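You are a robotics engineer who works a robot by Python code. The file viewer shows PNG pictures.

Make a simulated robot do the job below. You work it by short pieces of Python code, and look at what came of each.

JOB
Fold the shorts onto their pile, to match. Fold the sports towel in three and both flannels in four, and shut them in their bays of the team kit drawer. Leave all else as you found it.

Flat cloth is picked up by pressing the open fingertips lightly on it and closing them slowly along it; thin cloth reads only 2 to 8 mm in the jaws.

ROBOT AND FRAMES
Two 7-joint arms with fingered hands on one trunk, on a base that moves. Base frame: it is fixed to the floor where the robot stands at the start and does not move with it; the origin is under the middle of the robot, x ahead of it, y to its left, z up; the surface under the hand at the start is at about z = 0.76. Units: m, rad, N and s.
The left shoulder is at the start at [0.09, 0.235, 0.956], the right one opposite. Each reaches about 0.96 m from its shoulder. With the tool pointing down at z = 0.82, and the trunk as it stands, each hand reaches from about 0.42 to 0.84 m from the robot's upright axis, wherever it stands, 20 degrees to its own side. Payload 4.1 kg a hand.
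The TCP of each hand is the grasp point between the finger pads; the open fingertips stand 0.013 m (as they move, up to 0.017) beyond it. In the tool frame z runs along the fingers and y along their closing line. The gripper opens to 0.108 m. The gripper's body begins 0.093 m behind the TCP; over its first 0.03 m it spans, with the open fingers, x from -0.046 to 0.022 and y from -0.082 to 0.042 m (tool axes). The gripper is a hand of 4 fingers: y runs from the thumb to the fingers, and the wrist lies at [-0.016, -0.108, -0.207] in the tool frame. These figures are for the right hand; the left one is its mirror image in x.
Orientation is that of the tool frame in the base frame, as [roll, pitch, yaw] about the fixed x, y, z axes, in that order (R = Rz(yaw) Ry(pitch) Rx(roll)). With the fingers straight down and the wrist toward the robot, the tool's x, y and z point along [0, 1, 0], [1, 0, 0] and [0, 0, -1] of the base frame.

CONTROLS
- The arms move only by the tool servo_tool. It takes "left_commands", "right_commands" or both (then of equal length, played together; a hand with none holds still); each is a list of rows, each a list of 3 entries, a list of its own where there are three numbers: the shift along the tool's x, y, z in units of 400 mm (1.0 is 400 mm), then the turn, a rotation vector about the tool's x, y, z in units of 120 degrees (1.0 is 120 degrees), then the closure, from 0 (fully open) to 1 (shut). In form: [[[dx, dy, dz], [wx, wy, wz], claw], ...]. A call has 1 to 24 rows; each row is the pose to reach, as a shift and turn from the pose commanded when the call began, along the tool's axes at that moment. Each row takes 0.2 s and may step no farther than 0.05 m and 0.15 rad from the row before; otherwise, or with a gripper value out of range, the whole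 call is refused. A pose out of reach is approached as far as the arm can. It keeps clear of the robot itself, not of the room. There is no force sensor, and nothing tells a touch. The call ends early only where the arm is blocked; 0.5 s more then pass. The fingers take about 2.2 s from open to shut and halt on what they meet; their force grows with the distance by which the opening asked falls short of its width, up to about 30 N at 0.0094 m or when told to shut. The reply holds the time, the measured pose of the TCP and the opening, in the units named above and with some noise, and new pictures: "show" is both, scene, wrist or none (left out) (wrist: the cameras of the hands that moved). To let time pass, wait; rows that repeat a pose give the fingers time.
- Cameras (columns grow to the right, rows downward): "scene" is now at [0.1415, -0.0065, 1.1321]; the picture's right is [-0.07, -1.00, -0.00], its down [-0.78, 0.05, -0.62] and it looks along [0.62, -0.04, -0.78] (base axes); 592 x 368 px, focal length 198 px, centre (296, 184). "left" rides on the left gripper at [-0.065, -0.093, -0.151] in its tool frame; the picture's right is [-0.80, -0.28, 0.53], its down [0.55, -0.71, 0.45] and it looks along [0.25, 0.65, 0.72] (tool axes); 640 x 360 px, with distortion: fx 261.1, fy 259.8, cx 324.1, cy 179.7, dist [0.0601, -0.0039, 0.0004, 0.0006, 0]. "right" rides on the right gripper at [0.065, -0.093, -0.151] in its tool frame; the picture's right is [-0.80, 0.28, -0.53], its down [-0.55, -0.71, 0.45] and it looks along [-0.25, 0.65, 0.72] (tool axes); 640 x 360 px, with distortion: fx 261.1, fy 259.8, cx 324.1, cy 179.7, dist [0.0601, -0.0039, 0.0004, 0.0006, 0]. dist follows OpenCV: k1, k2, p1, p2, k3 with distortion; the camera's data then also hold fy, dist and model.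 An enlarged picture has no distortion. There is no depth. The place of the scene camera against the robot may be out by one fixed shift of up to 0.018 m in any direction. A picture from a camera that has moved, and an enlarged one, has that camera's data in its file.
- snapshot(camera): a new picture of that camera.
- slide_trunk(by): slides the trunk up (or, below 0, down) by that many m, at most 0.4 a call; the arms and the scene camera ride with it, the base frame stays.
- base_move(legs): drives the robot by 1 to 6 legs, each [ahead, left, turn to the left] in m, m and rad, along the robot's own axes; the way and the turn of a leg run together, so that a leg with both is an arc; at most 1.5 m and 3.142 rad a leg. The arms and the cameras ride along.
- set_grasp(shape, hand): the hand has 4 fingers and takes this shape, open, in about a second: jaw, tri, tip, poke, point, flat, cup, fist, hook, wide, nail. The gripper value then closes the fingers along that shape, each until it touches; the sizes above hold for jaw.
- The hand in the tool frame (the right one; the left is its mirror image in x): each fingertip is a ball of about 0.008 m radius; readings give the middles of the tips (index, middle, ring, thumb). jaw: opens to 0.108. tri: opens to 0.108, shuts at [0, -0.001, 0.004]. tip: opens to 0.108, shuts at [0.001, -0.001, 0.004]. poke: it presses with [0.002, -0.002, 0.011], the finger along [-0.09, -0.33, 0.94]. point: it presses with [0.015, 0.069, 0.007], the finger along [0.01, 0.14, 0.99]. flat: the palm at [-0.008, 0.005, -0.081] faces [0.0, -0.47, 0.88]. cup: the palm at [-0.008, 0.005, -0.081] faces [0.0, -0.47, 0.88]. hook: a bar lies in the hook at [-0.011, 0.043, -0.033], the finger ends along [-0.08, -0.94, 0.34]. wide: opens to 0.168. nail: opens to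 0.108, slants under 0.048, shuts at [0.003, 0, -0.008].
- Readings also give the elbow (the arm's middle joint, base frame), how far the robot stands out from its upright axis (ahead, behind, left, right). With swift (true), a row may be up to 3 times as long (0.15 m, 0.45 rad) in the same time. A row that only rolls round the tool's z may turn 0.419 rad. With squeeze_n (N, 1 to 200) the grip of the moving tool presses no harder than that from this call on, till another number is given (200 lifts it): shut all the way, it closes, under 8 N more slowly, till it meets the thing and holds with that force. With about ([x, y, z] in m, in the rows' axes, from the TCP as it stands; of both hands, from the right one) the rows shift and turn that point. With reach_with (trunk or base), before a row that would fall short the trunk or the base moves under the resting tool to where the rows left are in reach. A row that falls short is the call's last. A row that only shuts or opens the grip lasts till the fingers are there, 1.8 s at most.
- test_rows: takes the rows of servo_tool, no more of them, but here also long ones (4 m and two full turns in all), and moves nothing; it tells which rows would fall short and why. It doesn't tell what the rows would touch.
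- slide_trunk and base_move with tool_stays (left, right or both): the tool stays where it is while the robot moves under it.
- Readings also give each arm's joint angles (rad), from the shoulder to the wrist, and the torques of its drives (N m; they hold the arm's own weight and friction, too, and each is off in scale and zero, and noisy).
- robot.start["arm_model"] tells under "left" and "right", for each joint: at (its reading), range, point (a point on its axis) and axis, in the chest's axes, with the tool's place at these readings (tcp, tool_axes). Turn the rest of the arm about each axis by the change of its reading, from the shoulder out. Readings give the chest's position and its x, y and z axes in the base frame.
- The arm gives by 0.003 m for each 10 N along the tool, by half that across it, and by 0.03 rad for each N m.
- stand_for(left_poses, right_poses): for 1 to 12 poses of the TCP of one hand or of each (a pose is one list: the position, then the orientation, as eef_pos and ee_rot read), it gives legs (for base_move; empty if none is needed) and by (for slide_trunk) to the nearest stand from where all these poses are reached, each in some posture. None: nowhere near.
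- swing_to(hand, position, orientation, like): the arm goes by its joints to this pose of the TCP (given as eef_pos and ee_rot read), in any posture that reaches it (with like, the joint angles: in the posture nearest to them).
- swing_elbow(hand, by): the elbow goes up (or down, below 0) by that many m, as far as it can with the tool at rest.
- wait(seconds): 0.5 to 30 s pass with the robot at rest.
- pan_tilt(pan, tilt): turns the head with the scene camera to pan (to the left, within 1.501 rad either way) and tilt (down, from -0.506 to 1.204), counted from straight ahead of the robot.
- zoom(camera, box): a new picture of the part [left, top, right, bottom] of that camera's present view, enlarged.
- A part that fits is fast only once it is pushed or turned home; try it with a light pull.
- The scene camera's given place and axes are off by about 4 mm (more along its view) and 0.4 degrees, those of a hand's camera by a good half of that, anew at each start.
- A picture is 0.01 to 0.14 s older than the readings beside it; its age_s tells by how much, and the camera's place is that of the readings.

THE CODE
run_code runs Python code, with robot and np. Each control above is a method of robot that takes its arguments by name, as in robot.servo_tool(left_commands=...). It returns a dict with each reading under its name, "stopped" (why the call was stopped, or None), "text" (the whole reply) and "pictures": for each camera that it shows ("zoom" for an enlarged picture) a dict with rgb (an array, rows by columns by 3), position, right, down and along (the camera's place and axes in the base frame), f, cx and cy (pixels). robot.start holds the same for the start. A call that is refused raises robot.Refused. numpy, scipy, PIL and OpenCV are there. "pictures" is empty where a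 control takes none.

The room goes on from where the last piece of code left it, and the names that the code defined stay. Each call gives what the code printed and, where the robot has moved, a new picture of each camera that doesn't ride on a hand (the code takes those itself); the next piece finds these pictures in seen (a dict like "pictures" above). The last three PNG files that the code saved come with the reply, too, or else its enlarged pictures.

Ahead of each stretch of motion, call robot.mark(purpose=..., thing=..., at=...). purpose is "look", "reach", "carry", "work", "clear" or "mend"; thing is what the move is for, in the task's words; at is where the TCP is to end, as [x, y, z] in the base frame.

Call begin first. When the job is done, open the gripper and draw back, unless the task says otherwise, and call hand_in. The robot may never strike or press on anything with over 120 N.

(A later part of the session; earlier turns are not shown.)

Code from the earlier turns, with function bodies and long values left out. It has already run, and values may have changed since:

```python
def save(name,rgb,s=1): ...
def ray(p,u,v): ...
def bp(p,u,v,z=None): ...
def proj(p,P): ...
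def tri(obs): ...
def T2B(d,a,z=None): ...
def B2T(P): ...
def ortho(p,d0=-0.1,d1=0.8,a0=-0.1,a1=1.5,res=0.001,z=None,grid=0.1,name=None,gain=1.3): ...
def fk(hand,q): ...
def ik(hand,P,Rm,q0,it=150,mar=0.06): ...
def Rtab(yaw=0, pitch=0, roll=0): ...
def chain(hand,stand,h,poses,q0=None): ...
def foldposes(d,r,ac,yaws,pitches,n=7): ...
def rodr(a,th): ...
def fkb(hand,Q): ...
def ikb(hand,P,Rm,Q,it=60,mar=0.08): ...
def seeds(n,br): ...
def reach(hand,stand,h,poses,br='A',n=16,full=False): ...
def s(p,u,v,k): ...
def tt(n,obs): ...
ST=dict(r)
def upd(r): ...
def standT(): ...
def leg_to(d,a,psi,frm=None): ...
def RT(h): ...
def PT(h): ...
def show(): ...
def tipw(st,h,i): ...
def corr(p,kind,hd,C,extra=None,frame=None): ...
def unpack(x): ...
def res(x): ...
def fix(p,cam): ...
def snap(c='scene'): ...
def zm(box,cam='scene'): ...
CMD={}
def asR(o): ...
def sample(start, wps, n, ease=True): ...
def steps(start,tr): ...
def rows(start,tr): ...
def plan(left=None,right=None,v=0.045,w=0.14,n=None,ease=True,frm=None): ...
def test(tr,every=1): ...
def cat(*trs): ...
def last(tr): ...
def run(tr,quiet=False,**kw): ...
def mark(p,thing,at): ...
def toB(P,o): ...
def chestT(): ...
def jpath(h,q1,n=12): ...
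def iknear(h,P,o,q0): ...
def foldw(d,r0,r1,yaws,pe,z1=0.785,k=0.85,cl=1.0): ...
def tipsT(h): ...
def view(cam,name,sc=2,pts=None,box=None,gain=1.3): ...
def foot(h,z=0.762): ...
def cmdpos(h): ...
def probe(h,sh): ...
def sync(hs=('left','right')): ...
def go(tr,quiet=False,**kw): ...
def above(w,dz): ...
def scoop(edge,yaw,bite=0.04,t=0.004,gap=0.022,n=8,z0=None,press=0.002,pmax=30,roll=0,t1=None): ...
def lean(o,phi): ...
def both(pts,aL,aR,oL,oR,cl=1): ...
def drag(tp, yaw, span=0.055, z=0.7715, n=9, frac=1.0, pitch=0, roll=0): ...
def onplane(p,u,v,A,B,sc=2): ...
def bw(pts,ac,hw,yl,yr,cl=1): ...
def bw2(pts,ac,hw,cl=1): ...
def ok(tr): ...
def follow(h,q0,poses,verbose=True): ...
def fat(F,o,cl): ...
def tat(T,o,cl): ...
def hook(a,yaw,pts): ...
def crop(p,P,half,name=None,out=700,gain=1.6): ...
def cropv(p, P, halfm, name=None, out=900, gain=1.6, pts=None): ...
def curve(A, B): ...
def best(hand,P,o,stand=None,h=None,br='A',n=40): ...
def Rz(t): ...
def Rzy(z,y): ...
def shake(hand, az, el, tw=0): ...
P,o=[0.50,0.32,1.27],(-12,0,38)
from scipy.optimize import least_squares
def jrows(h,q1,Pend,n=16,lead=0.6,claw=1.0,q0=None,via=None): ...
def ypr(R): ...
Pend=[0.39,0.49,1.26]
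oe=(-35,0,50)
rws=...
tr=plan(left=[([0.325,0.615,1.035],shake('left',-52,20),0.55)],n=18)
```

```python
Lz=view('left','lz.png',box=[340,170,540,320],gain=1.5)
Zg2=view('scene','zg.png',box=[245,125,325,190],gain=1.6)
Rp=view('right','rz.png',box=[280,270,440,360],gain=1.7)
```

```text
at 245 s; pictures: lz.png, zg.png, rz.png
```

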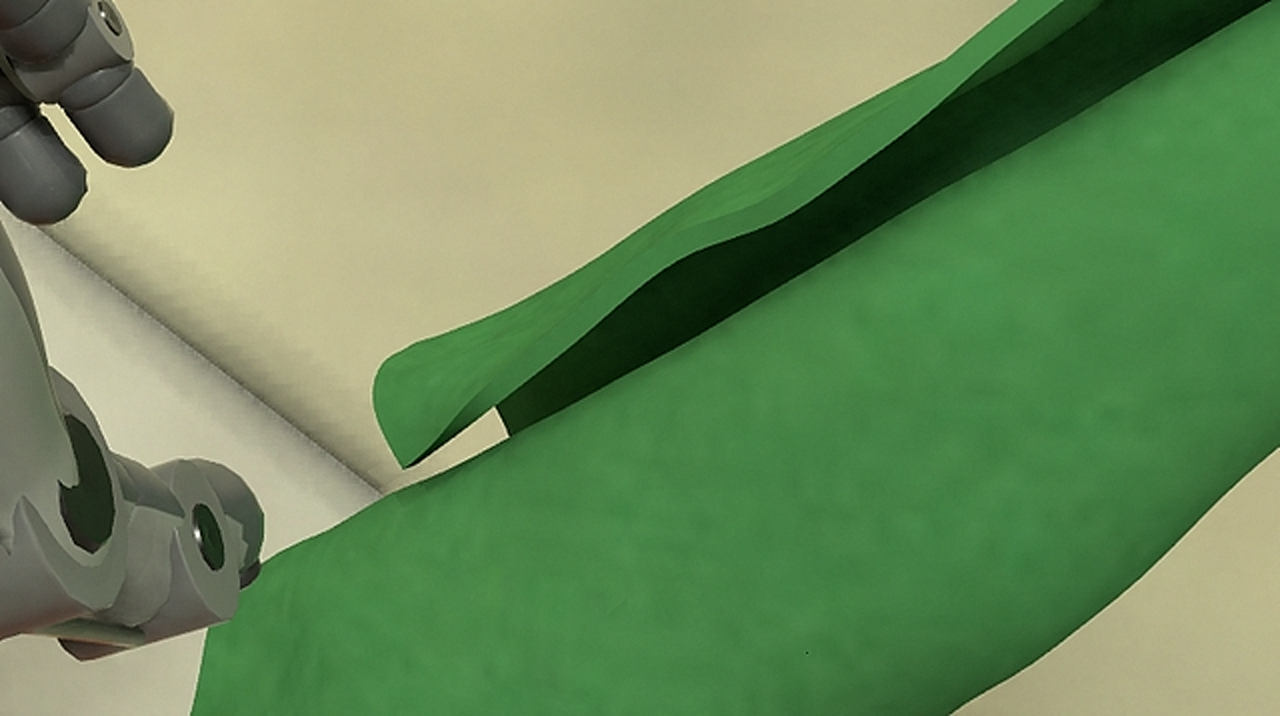

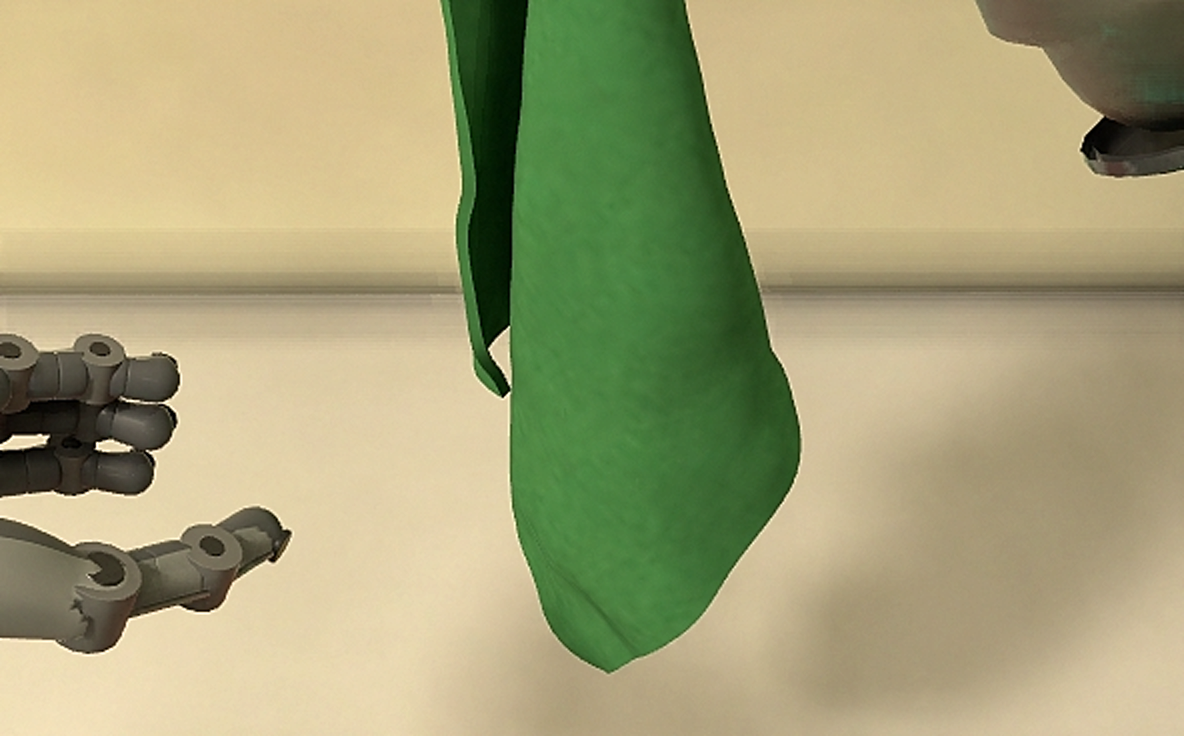

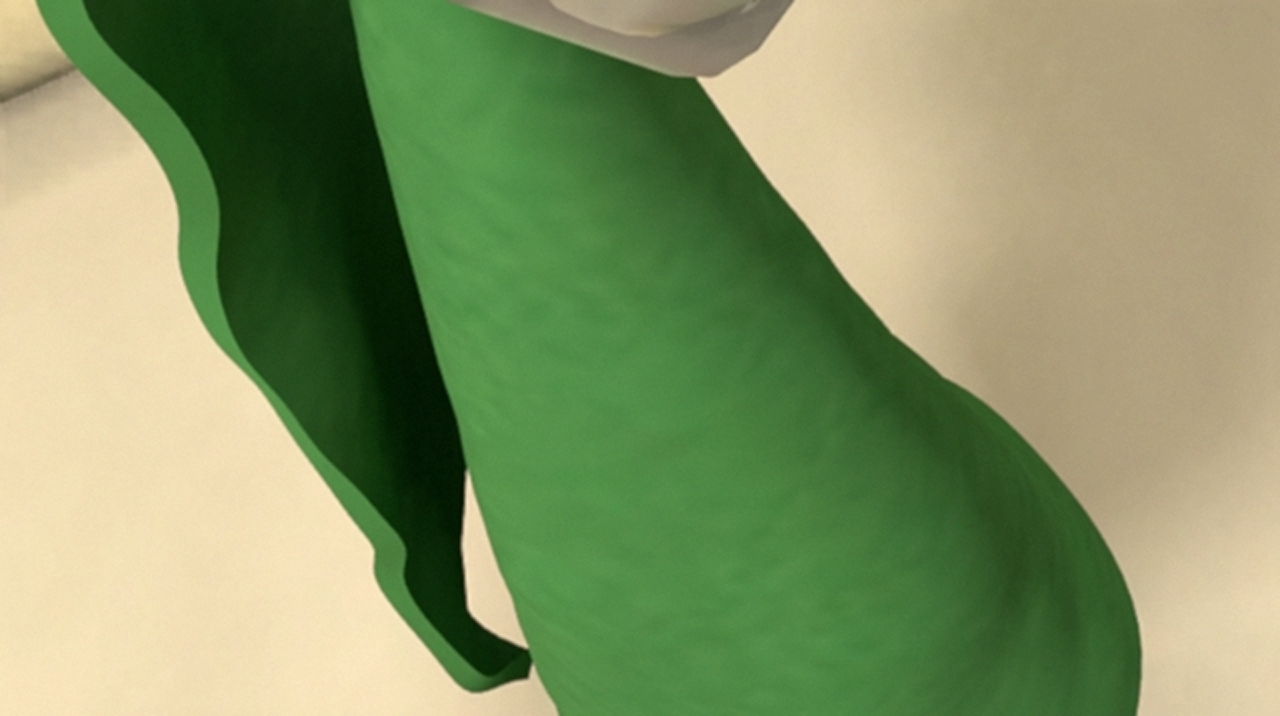

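```python
tt('P',[s(Lz,405,467,2),s(Zg2,503,396,2),s(Rp,528,677,2)])
tt('kink',[s(Lz,665,262,2),s(Zg2,466,203,2),s(Rp,392,555,2)])
tt('Lindex',[s(Lz,128,118,2),s(Zg2,156,376,2)])
eL=[s(Lz,*x,2) for x in [(405,467),(440,437),(490,395),(560,335),(665,256),(790,205),(940,95)]]
eS=[s(Zg2,*x,2) for x in [(505,394),(482,360),(470,300),(462,235),(468,195),(460,110),(446,0)]]
E=curve(eL,eS)
print('bottom edge')
eL=[s(Lz,*x,2) for x in [(390,440),(374,400),(385,362)]]
eR=[s(Rp,*x,2) for x in [(530,650),(490,635),(468,610),(462,540),(466,470)]]
E=curve(eL,eR)
print('bottom edge far')
eL=[s(Lz,*x,2) for x in [(496,407),(510,435)]]
eS=[s(Zg2,*x,2) for x in [(487,350),(510,325),(540,305)]]
E=curve(eL,eS)
print('main fold silhouettes, at z=1.01')
for p_,pts_ in ((Lz,[(400,490),(510,437),(700,335)]),(Zg2,[(511,480),(511,400),(512,300)]),(Rp,[(530,650),(500,560),(560,714)])):
    print(np.round(B2T(np.array(p_['position'])),3),[np.round(B2T(bp(*s(p_,*x,2),z=1.01))[:2],3).tolist() for x in pts_])
print(tipsT('left'))
```

```text
P [0.3979 0.5291 0.9914] [[np.float64(-1.1), np.float64(5.1)], [np.float64(-0.8), np.float64(-2.8)], [np.float64(-1.0), np.float64(-0.2)]]
kink [0.3976 0.5332 1.069 ] [[np.float64(3.3), np.float64(-4.5)], [np.float64(0.1), np.float64(5.2)], [np.float64(-1.2), np.float64(-5.2)]]
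Lindex [0.3586 0.6296 1.0408] [[np.float64(-0.4), np.float64(5.8)], [np.float64(-2.1), np.float64(-2.5)]]
[0.3991 0.5301 0.9931] 0.5 6
[0.3947 0.5332 1.0074] 0.3 18
[0.394  0.5344 1.0231] 0.2 30
[0.3946 0.5351 1.0428] 0.7 45
[0.3971 0.5338 1.0679] 0.1 69
[0.3912 0.5308 1.0915] 0.2 86
[0.3921 0.5303 1.1206] 0.6 104
bottom edge
[0.4065 0.533  0.991 ] 0.1 21
[0.4264 0.5326 0.9835] 0.1 63
[0.4366 0.5305 0.9856] 13.4 80
bottom edge far
[0.41   0.5222 1.0124] 0.1 26
[0.3868 0.5293 1.0229] 0.2 3
main fold silhouettes, at z=1.01
[0.182 0.655 1.146] [[0.368, 0.545], [0.408, 0.516], [0.522, 0.437]]
[-0.127  0.451  1.531] [[0.341, 0.521], [0.375, 0.523], [0.422, 0.525]]
[0.272 0.482 1.407] [[0.396, 0.525], [0.41, 0.525], [0.385, 0.524]]
[[0.35433703 0.62984315 1.04138969]
 [0.34999646 0.6348545  1.02347445]
 [0.34532927 0.64256147 1.00853022]
 [0.29910294 0.5934644  1.03101029]]
at 245 s; pictures: none, as the robot has not moved
```

```python
oL=shake('left',-47,22)
pre=tat([0.335,0.565,1.15],oL,0.55);print(np.round(pre[0],3))
Q,e,pts=reach('left',standT(),ST['chest position'][2]-0.9431,[(pre[0],oL)],'A',n=60,full=True);Q,e,pts=Q[0],e[0],pts[0]
ok_=np.where(e<0.002)[0];ok_=ok_[np.argsort(pts[ok_,3,2])]
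for i in ok_[np.linspace(0,len(ok_)-1,7).astype(int)]:
    p,pp=jpath('left',Q[i],9);print(np.round(Q[i],2),'elbow',np.round(pts[i,3],2));print('    ',np.round(p,2).tolist())
```

```text
[0.357 0.589 1.151]
[ 0.18 -0.   -0.25  2.22 -0.15 -1.14  1.49] elbow [-0.1   0.68  0.98]
     [[0.32, 0.62, 1.04], [0.32, 0.52, 1.12], [0.28, 0.45, 1.19], [0.25, 0.42, 1.23], [0.24, 0.4, 1.25], [0.25, 0.39, 1.24], [0.3, 0.42, 1.22], [0.34, 0.49, 1.19], [0.36, 0.59, 1.15]]
[ 0.2   0.16 -0.35  2.22 -0.17 -1.13  1.69] elbow [-0.1   0.74  0.99]
     [[0.32, 0.62, 1.04], [0.32, 0.53, 1.12], [0.28, 0.47, 1.18], [0.25, 0.43, 1.21], [0.23, 0.41, 1.22], [0.25, 0.4, 1.21], [0.29, 0.43, 1.19], [0.34, 0.49, 1.17], [0.36, 0.59, 1.15]]
[ 0.2  -0.3  -0.05  2.23 -0.12 -1.16  1.12] elbow [-0.11  0.57  1.  ]
     [[0.32, 0.62, 1.04], [0.32, 0.5, 1.14], [0.28, 0.44, 1.22], [0.25, 0.4, 1.28], [0.24, 0.39, 1.31], [0.27, 0.39, 1.31], [0.32, 0.43, 1.29], [0.36, 0.5, 1.23], [0.36, 0.59, 1.15]]
[ 0.2  -0.32 -0.03  2.23 -0.11 -1.16  1.09] elbow [-0.11  0.56  1.01]
     [[0.32, 0.62, 1.04], [0.32, 0.5, 1.14], [0.28, 0.43, 1.23], [0.25, 0.4, 1.28], [0.24, 0.39, 1.31], [0.27, 0.39, 1.31], [0.32, 0.43, 1.29], [0.36, 0.5, 1.24], [0.36, 0.59, 1.15]]
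[ 0.31  0.58 -0.64  2.21 -0.23 -1.13  2.23] elbow [-0.06  0.88  1.05]
     [[0.32, 0.62, 1.04], [0.32, 0.55, 1.11], [0.28, 0.49, 1.16], [0.25, 0.46, 1.17], [0.23, 0.44, 1.16], [0.24, 0.44, 1.14], [0.28, 0.46, 1.12], [0.33, 0.51, 1.12], [0.36, 0.59, 1.15]]
[ 0.46  0.81 -0.87  2.21 -0.27 -1.14  2.56] elbow [-0.02  0.94  1.12]
     [[0.32, 0.62, 1.04], [0.32, 0.55, 1.11], [0.28, 0.51, 1.15], [0.24, 0.47, 1.15], [0.22, 0.46, 1.13], [0.23, 0.46, 1.1], [0.27, 0.48, 1.08], [0.32, 0.53, 1.1], [0.36, 0.59, 1.15]]
[ 0.72  1.01 -1.21  2.21 -0.3  -1.17  2.92] elbow [0.02 0.97 1.21]
     [[0.32, 0.62, 1.04], [0.32, 0.56, 1.1], [0.28, 0.51, 1.14], [0.24, 0.48, 1.13], [0.21, 0.47, 1.1], [0.23, 0.49, 1.06], [0.27, 0.51, 1.05], [0.32, 0.55, 1.08], [0.36, 0.59, 1.15]]
at 245 s; pictures: none, as the robot has not moved
```

```python
mark('reach','green flannel, second corner',[0.425,0.55,1.012])
oL=shake('left',-52,20)
tr=plan(left=[tat([0.355,0.552,1.14],oL,0.55)],n=7)
tr2=plan(left=[tat([0.405,0.52,1.12],oL,0.55),tat([0.412,0.538,1.015],oL,0.6)],frm=last(tr))
test(cat(tr,tr2))
go(tr)
print(tipsT('left'))
Lz=view('left','lz.png',box=[300,130,540,330],gain=1.5)
Zg2=view('scene','zg.png',box=[220,95,340,170],gain=1.6)
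Rp=view('right','rz.png',box=[240,220,440,360],gain=1.7)
```

```text
13 of 13 rows: left hand would fall short: row 4, 5, 6, 7, 8, 9, 10, 11, 12 (row 4: joint 5 at its end (1 is at the shoulder); short by 0.02 m and 0.0 rad; another posture of the arm reaches the last pose; with reach_with the robot looks for a place from which the rows are in reach)
left fingertips at the last pose, as now bent (base frame): [[0.986, 0.07, 1.023], [0.984, 0.076, 1.005], [0.982, 0.085, 0.991], [0.922, 0.056, 1.012]]
7 of 7 left hand would fall short: row 4, 5, 6, 7 (row 4: joint 5 at its end (1 is at the shoulder); short by 0.02 m and 0.0 rad; another posture of the arm reaches the last pose; with reach_with the robot looks for a place from which the rows are in reach)
left fingertips at the last pose, as now bent (base frame): [[0.94, 0.104, 1.148], [0.938, 0.11, 1.13], [0.937, 0.12, 1.116], [0.877, 0.091, 1.137]]
Traceback (most recent call last):
  File "code116", line 6, in <module>
    go(tr)
    ~~^^^^
  File "code25", line 7, in go
    print(len(idx),'of',n,r['text']);raise RuntimeError('not run')
                                     ^^^^^^^^^^^^^^^^^^^^^^^^^^^^^
RuntimeError: not run
at 245 s; pictures: scene
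```

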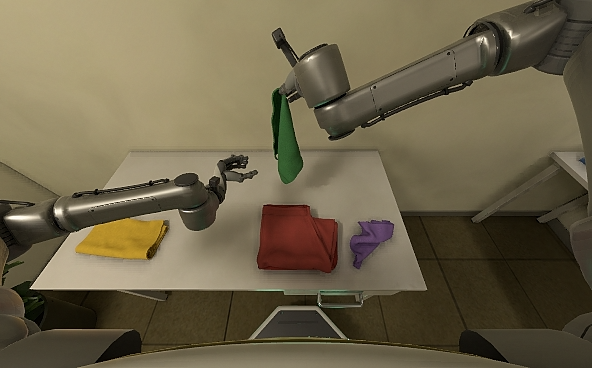

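```python
for az,el in [(-52,8),(-52,0),(-45,0),(-45,-8),(-58,5)]:
    o1=shake('left',az,el)
    tr=plan(left=[tat([0.355,0.552,1.14],o1,0.55)],n=7)
    tr2=plan(left=[tat([0.405,0.52,1.12],o1,0.55),tat([0.412,0.538,1.015],shake('left',az,15),0.6)],frm=last(tr))
    print(az,el);test(cat(tr,tr2))
```

```text
-52 8
13 of 13 rows: every row is in reach
left fingertips at the last pose, as now bent (base frame): [[0.985, 0.07, 1.024], [0.984, 0.075, 1.005], [0.983, 0.083, 0.99], [0.922, 0.056, 1.012]]
-52 0
13 of 13 rows: every row is in reach
left fingertips at the last pose, as now bent (base frame): [[0.985, 0.07, 1.024], [0.984, 0.075, 1.005], [0.983, 0.083, 0.99], [0.922, 0.056, 1.012]]
-45 0
13 of 13 rows: every row is in reach
left fingertips at the last pose, as now bent (base frame): [[0.983, 0.078, 1.024], [0.981, 0.082, 1.005], [0.979, 0.09, 0.99], [0.922, 0.055, 1.012]]
-45 -8
13 of 13 rows: every row is in reach
left fingertips at the last pose, as now bent (base frame): [[0.983, 0.078, 1.024], [0.981, 0.082, 1.005], [0.979, 0.09, 0.99], [0.922, 0.055, 1.012]]
-58 5
13 of 13 rows: every row is in reach
left fingertips at the last pose, as now bent (base frame): [[0.987, 0.064, 1.024], [0.986, 0.069, 1.005], [0.985, 0.077, 0.99], [0.922, 0.056, 1.012]]
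at 245 s; pictures: scene
```

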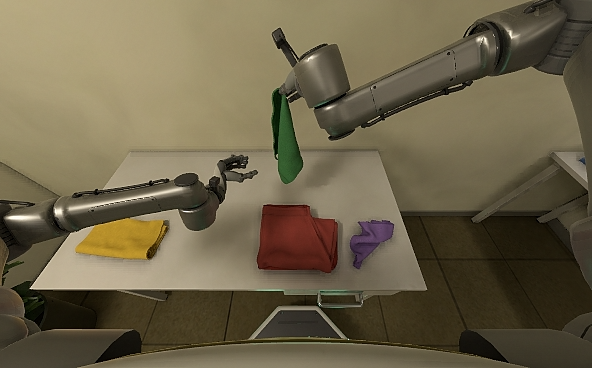

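```python
o1=shake('left',-48,3)
tr=plan(left=[tat([0.358,0.548,1.14],o1,0.55)],n=6)
go(tr)
print(tipsT('left'))
Lz=view('left','lz.png',box=[260,130,500,330],gain=1.5)
Zg2=view('scene','zg.png',box=[220,95,340,170],gain=1.6)
Rp=view('right','rz.png',box=[220,220,420,360],gain=1.7)
```

```text
6 rows; err mm {'left': ([0.6, -0.6, -1.1], 0.4)}
t 246.9 stand [-0.271  0.451  0.08 ] chest z 1.3554
left [0.3806 0.5713 1.1391] [ 42.  -0. -87.] w 0.0496 q [ 0.68  0.95 -0.96  2.2   2.75  1.05 -0.13] tq [15.1  8.3  9.2  4.6 -0.9 -0.1 -0.1]
right [0.3911 0.4886 1.2598] [-35.   0.  50.] w 0.0048 q [ 1.71  0.8  -1.71  2.17  0.51 -1.29  3.  ] tq [24.1  6.5  8.9  0.4 -1.5 -0.3  0.2]
[[0.40708505 0.58956735 1.14759549]
 [0.40601031 0.59024295 1.1285351 ]
 [0.40392086 0.59414556 1.11165571]
 [0.35663094 0.54707415 1.13616479]]
at 247 s; pictures: scene, lz.png, zg.png, rz.png
```

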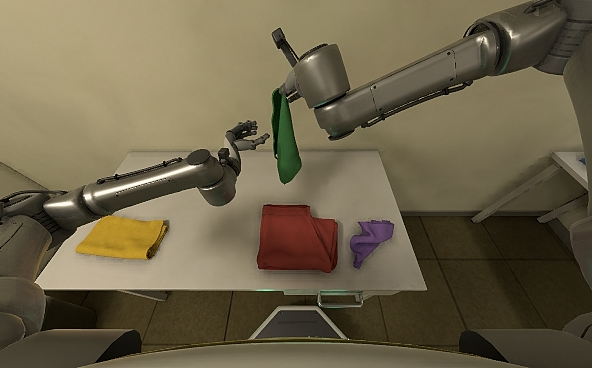

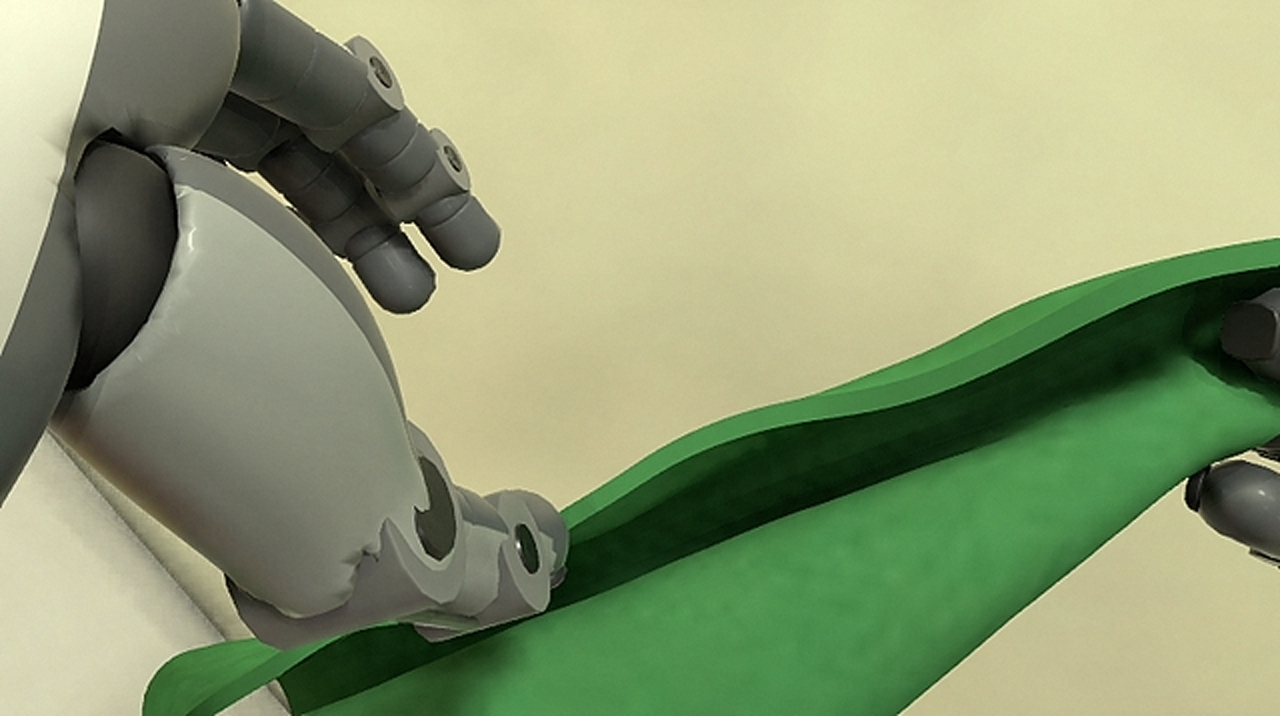

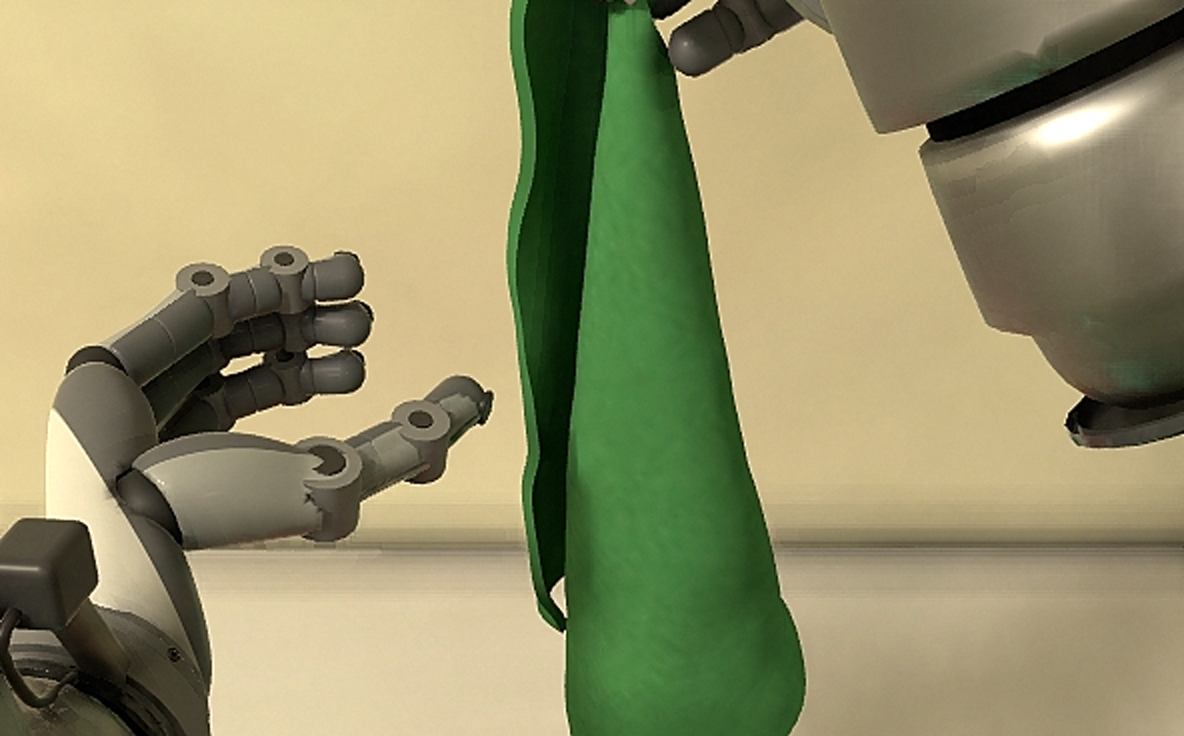

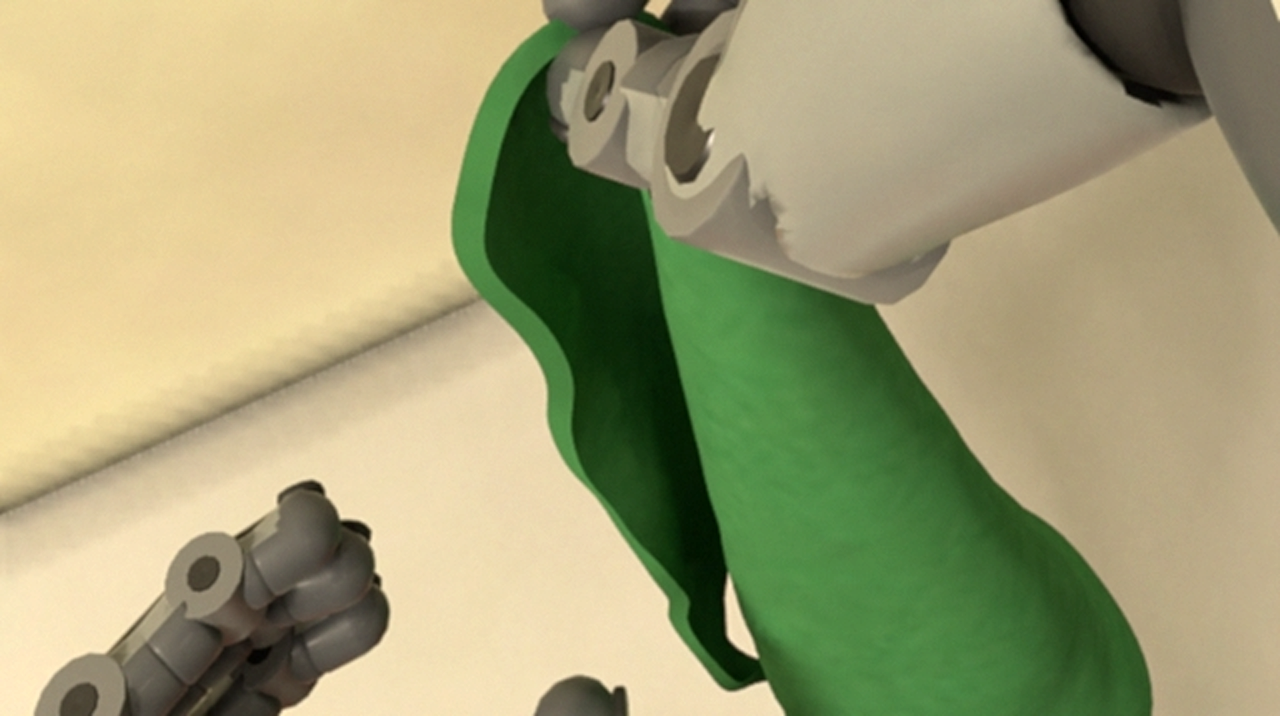

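```python
tt('thumb',[s(Lz,522,538,2),s(Zg2,462,402,2),s(Rp,575,716,2)])
tt('index',[s(Lz,465,235,2),s(Zg2,342,277,2),s(Rp,305,520,2)])
eL=[s(Lz,*x,2) for x in [(570,522),(650,470),(740,428),(830,410),(930,382),(1050,325)]]
eS=[s(Zg2,*x,2) for x in [(528,470),(532,440),(522,360),(513,270),(516,210),(528,160),(527,100),(518,30)]]
E=curve(eL,eS)
for z in (1.10,1.14,1.17):
    print(z,[np.round(B2T(bp(*s(Zg2,*x,2),z=z))[:2],3).tolist() for x in [(569,450),(575,380),(582,290),(592,190)]])
```

```text
thumb [0.3638 0.5471 1.134 ] [[np.float64(-3.6), np.float64(4.6)], [np.float64(-0.9), np.float64(-3.9)], [np.float64(0.8), np.float64(1.4)]]
index [0.413  0.5894 1.1451] [[np.float64(-2.0), np.float64(4.2)], [np.float64(-0.5), np.float64(-3.3)], [np.float64(-1.7), np.float64(2.0)]]
[0.3945 0.5307 1.132 ] 0.9 45
[0.396  0.5306 1.1522] 0.7 57
[0.3974 0.5282 1.1724] 0.3 75
[0.3933 0.5241 1.1893] 0.4 90
[0.3908 0.5205 1.2072] 0.8 108
[0.3901 0.5195 1.2297] 0.6 130
1.1 [[0.377, 0.516], [0.413, 0.516], [0.464, 0.517], [0.526, 0.516]]
1.14 [[0.33, 0.51], [0.363, 0.51], [0.409, 0.511], [0.465, 0.51]]
1.17 [[0.295, 0.506], [0.325, 0.506], [0.368, 0.506], [0.42, 0.506]]
at 247 s; pictures: none, as the robot has not moved
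```

```python
W=[tat([0.372,0.524,1.151],o1,0.55)+(0.3,),tat([0.390,0.5195,1.150],o1,0.55)+(0.5,),tat([0.406,0.520,1.138],o1,0.55)+(0.72,),tat([0.411,0.526,1.105],shake('left',-48,6),0.55)+(1.0,)]
tr=plan(left=W,n=8)
go(tr)
print(tipsT('left'))
Lz=view('left','lz.png',box=[260,130,500,330],gain=1.5)
Zg2=view('scene','zg.png',box=[220,95,340,170],gain=1.6)
Rp=view('right','rz.png',box=[220,220,420,360],gain=1.7)
```

```text
8 rows; err mm {'left': ([-0.4, -1.5, 1.6], 0.3)}
t 250.0 stand [-0.271  0.451  0.08 ] chest z 1.3548
left [0.4326 0.5483 1.1069] [ 42.  -0. -84.] w 0.0496 q [ 0.74  0.84 -0.99  1.99  2.76  0.97 -0.16] tq [18.6  8.3  9.3  5.3 -0.7  0.  -0.1]
right [0.3912 0.4884 1.2598] [-35.  -0.  50.] w 0.0048 q [ 1.71  0.8  -1.71  2.17  0.51 -1.29  3.  ] tq [23.9  5.8  9.2 -0.2 -1.5 -0.4  0.1]
[[0.45933902 0.56628885 1.11516136]
 [0.45768818 0.56757323 1.0961736 ]
 [0.45510063 0.57201615 1.07949802]
 [0.40841281 0.52430847 1.1039311 ]]
at 251 s; pictures: scene, lz.png, zg.png, rz.png
```

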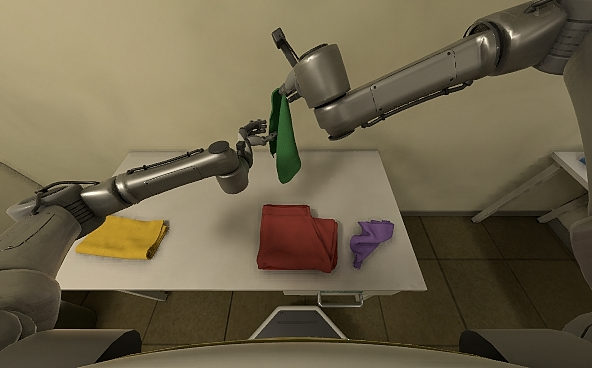

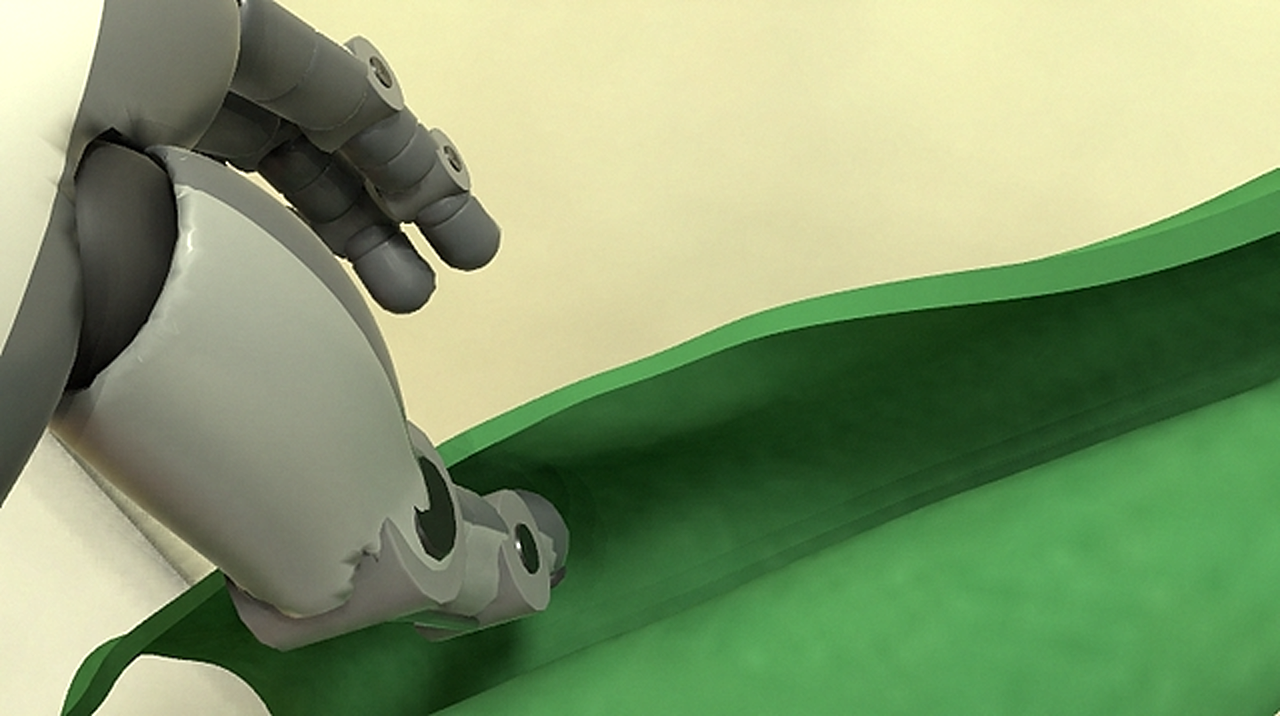

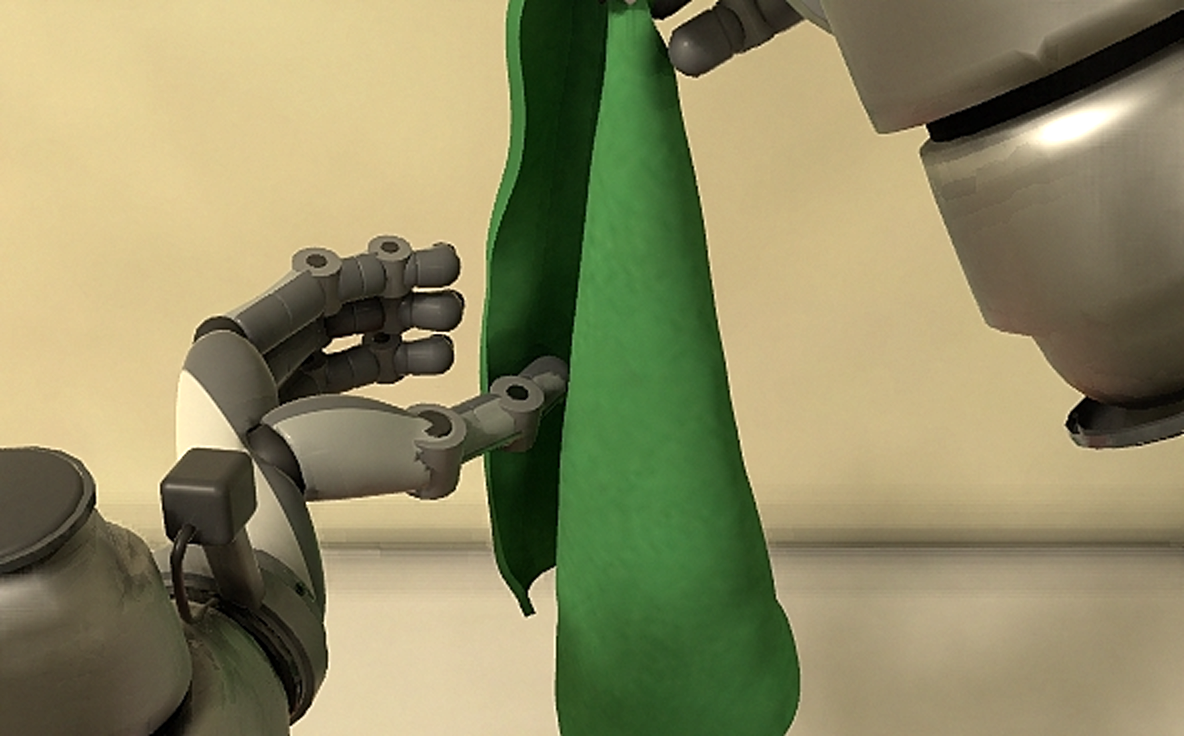

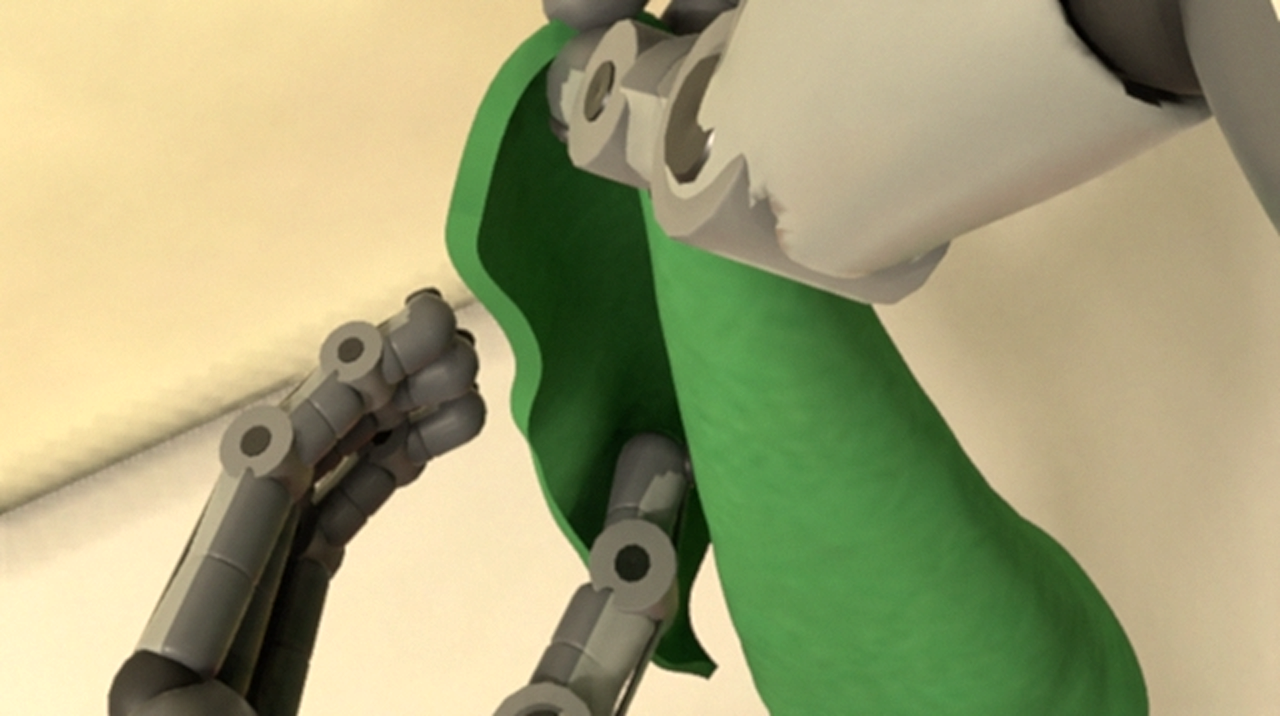

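```python
W=[tat([0.412,0.533,1.06],shake('left',-48,11),0.62)+(0.5,),tat([0.413,0.541,1.018],shake('left',-48,16),0.74)+(1.0,)]
tr=plan(left=W,n=6)
go(tr)
print(tipsT('left'))
Lz=view('left','lz.png',box=[240,130,480,330],gain=1.5)
Zg2=view('scene','zg.png',box=[220,115,340,190],gain=1.6)
Rp=view('right','rz.png',box=[220,220,420,360],gain=1.7)
```

```text
6 rows; err mm {'left': ([0.3, -0.9, -0.3], 0.3)}
t 253.1 stand [-0.271  0.451  0.08 ] chest z 1.3563
left [0.4278 0.557  1.0185] [ 42.  -0. -74.] w 0.0315 q [ 0.73  0.82 -1.09  1.88  2.79  0.94 -0.21] tq [17.9  7.9  9.6  5.  -0.7  0.2 -0. ]
right [0.3908 0.4878 1.2602] [-35.   0.  50.] w 0.0048 q [ 1.71  0.8  -1.71  2.17  0.5  -1.29  3.  ] tq [23.7  5.9  9.4  0.1 -1.6 -0.4  0.1]
[[0.44904868 0.56776711 1.02611529]
 [0.44515292 0.57214454 1.00761148]
 [0.43797557 0.57599889 0.99264286]
 [0.41171943 0.53923569 1.0172691 ]]
at 254 s; pictures: scene, lz.png, zg.png, rz.png
```

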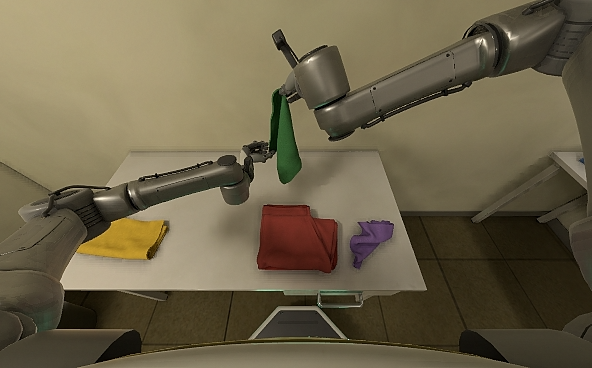

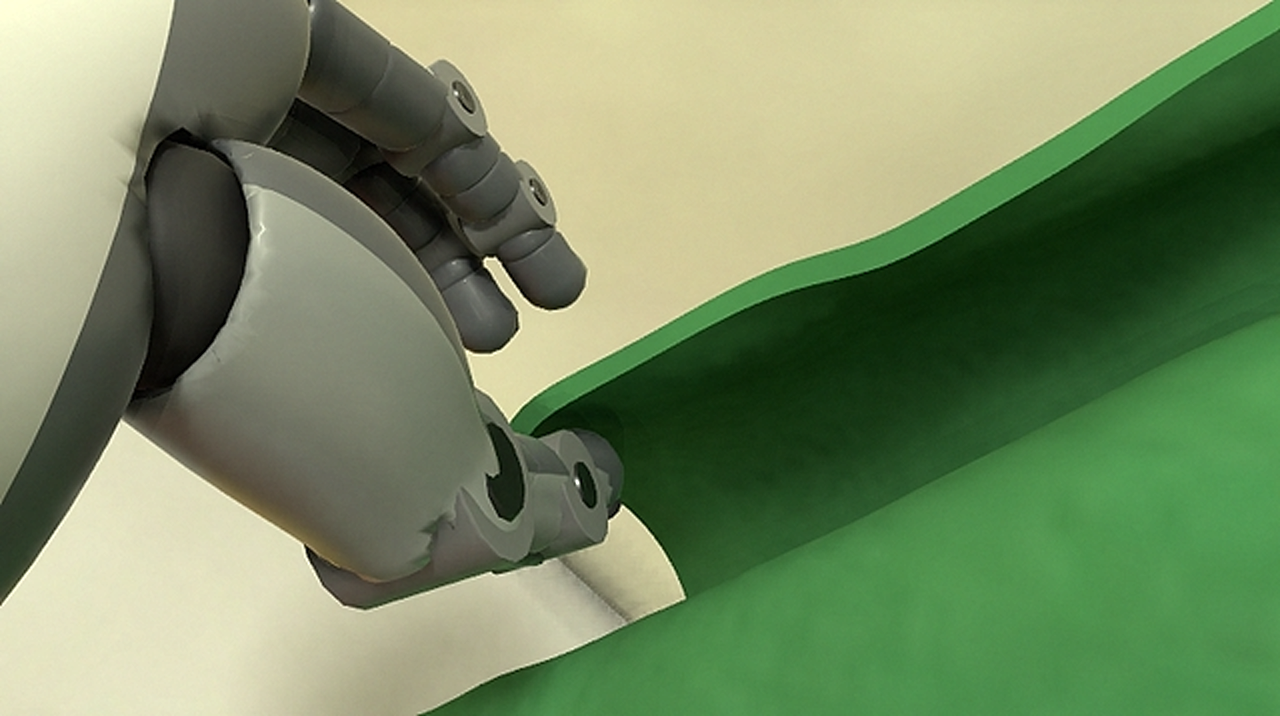

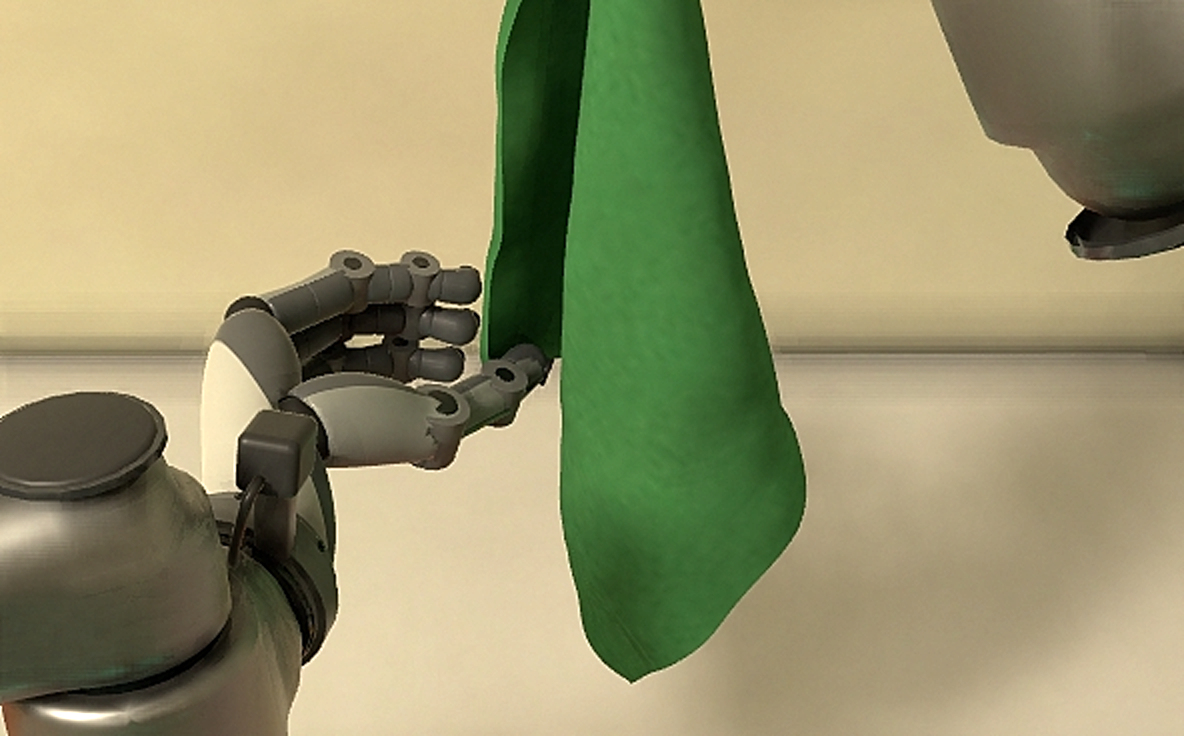

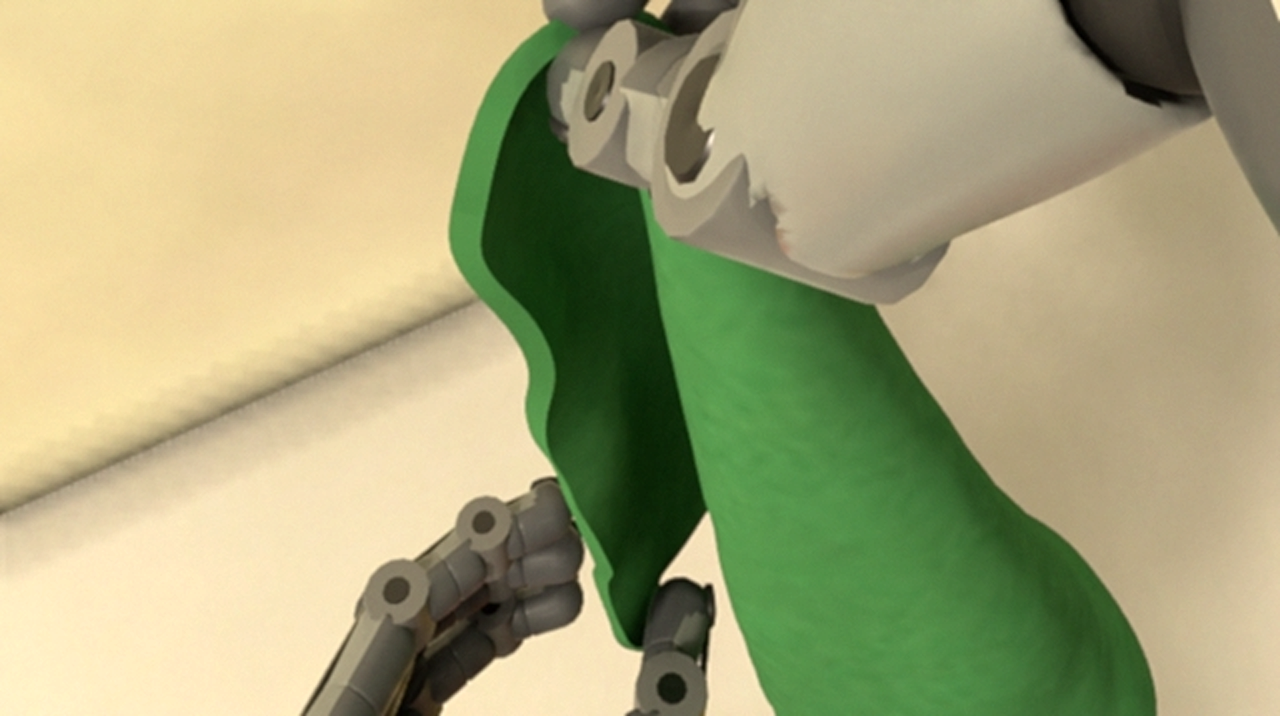

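```python
oL=shake('left',-48,16)
tr=plan(left=[tat([0.417,0.540,1.018],oL,0.9)+(0.5,),tat([0.419,0.541,1.018],oL,1.0)+(1.0,)],n=4,ease=False);tr['left']+=[tr['left'][-1]]*2
go(tr)
print(tipsT('left'),np.linalg.norm(PT('left')-PT('right')))
Lz=view('left','lz.png',box=[240,130,480,330],gain=1.5)
Rp=view('right','rz.png',box=[220,220,420,360],gain=1.7)
```

```text
6 rows; err mm {'left': ([1.9, 0.6, -0.2], 0.0)}
t 255.5 stand [-0.271  0.451  0.08 ] chest z 1.3563
left [0.4249 0.5491 1.0186] [ 42.   0. -74.] w 0.0 q [ 0.73  0.8  -1.09  1.88  2.79  0.96 -0.23] tq [18.3  8.   9.7  5.  -0.7 -0.  -0.1]
right [0.391  0.4878 1.2602] [-35.  -0.  50.] w 0.0048 q [ 1.7   0.8  -1.71  2.17  0.5  -1.29  3.  ] tq [23.9  5.7  9.   0.1 -1.6 -0.4  0.1]
[[0.43420875 0.54689467 1.02633629]
 [0.43096188 0.54960755 1.00849931]
 [0.42079763 0.5552189  0.99240269]
 [0.41977079 0.5382724  1.0171765 ]] 0.2515644052722881
at 257 s; pictures: scene, lz.png, rz.png
```

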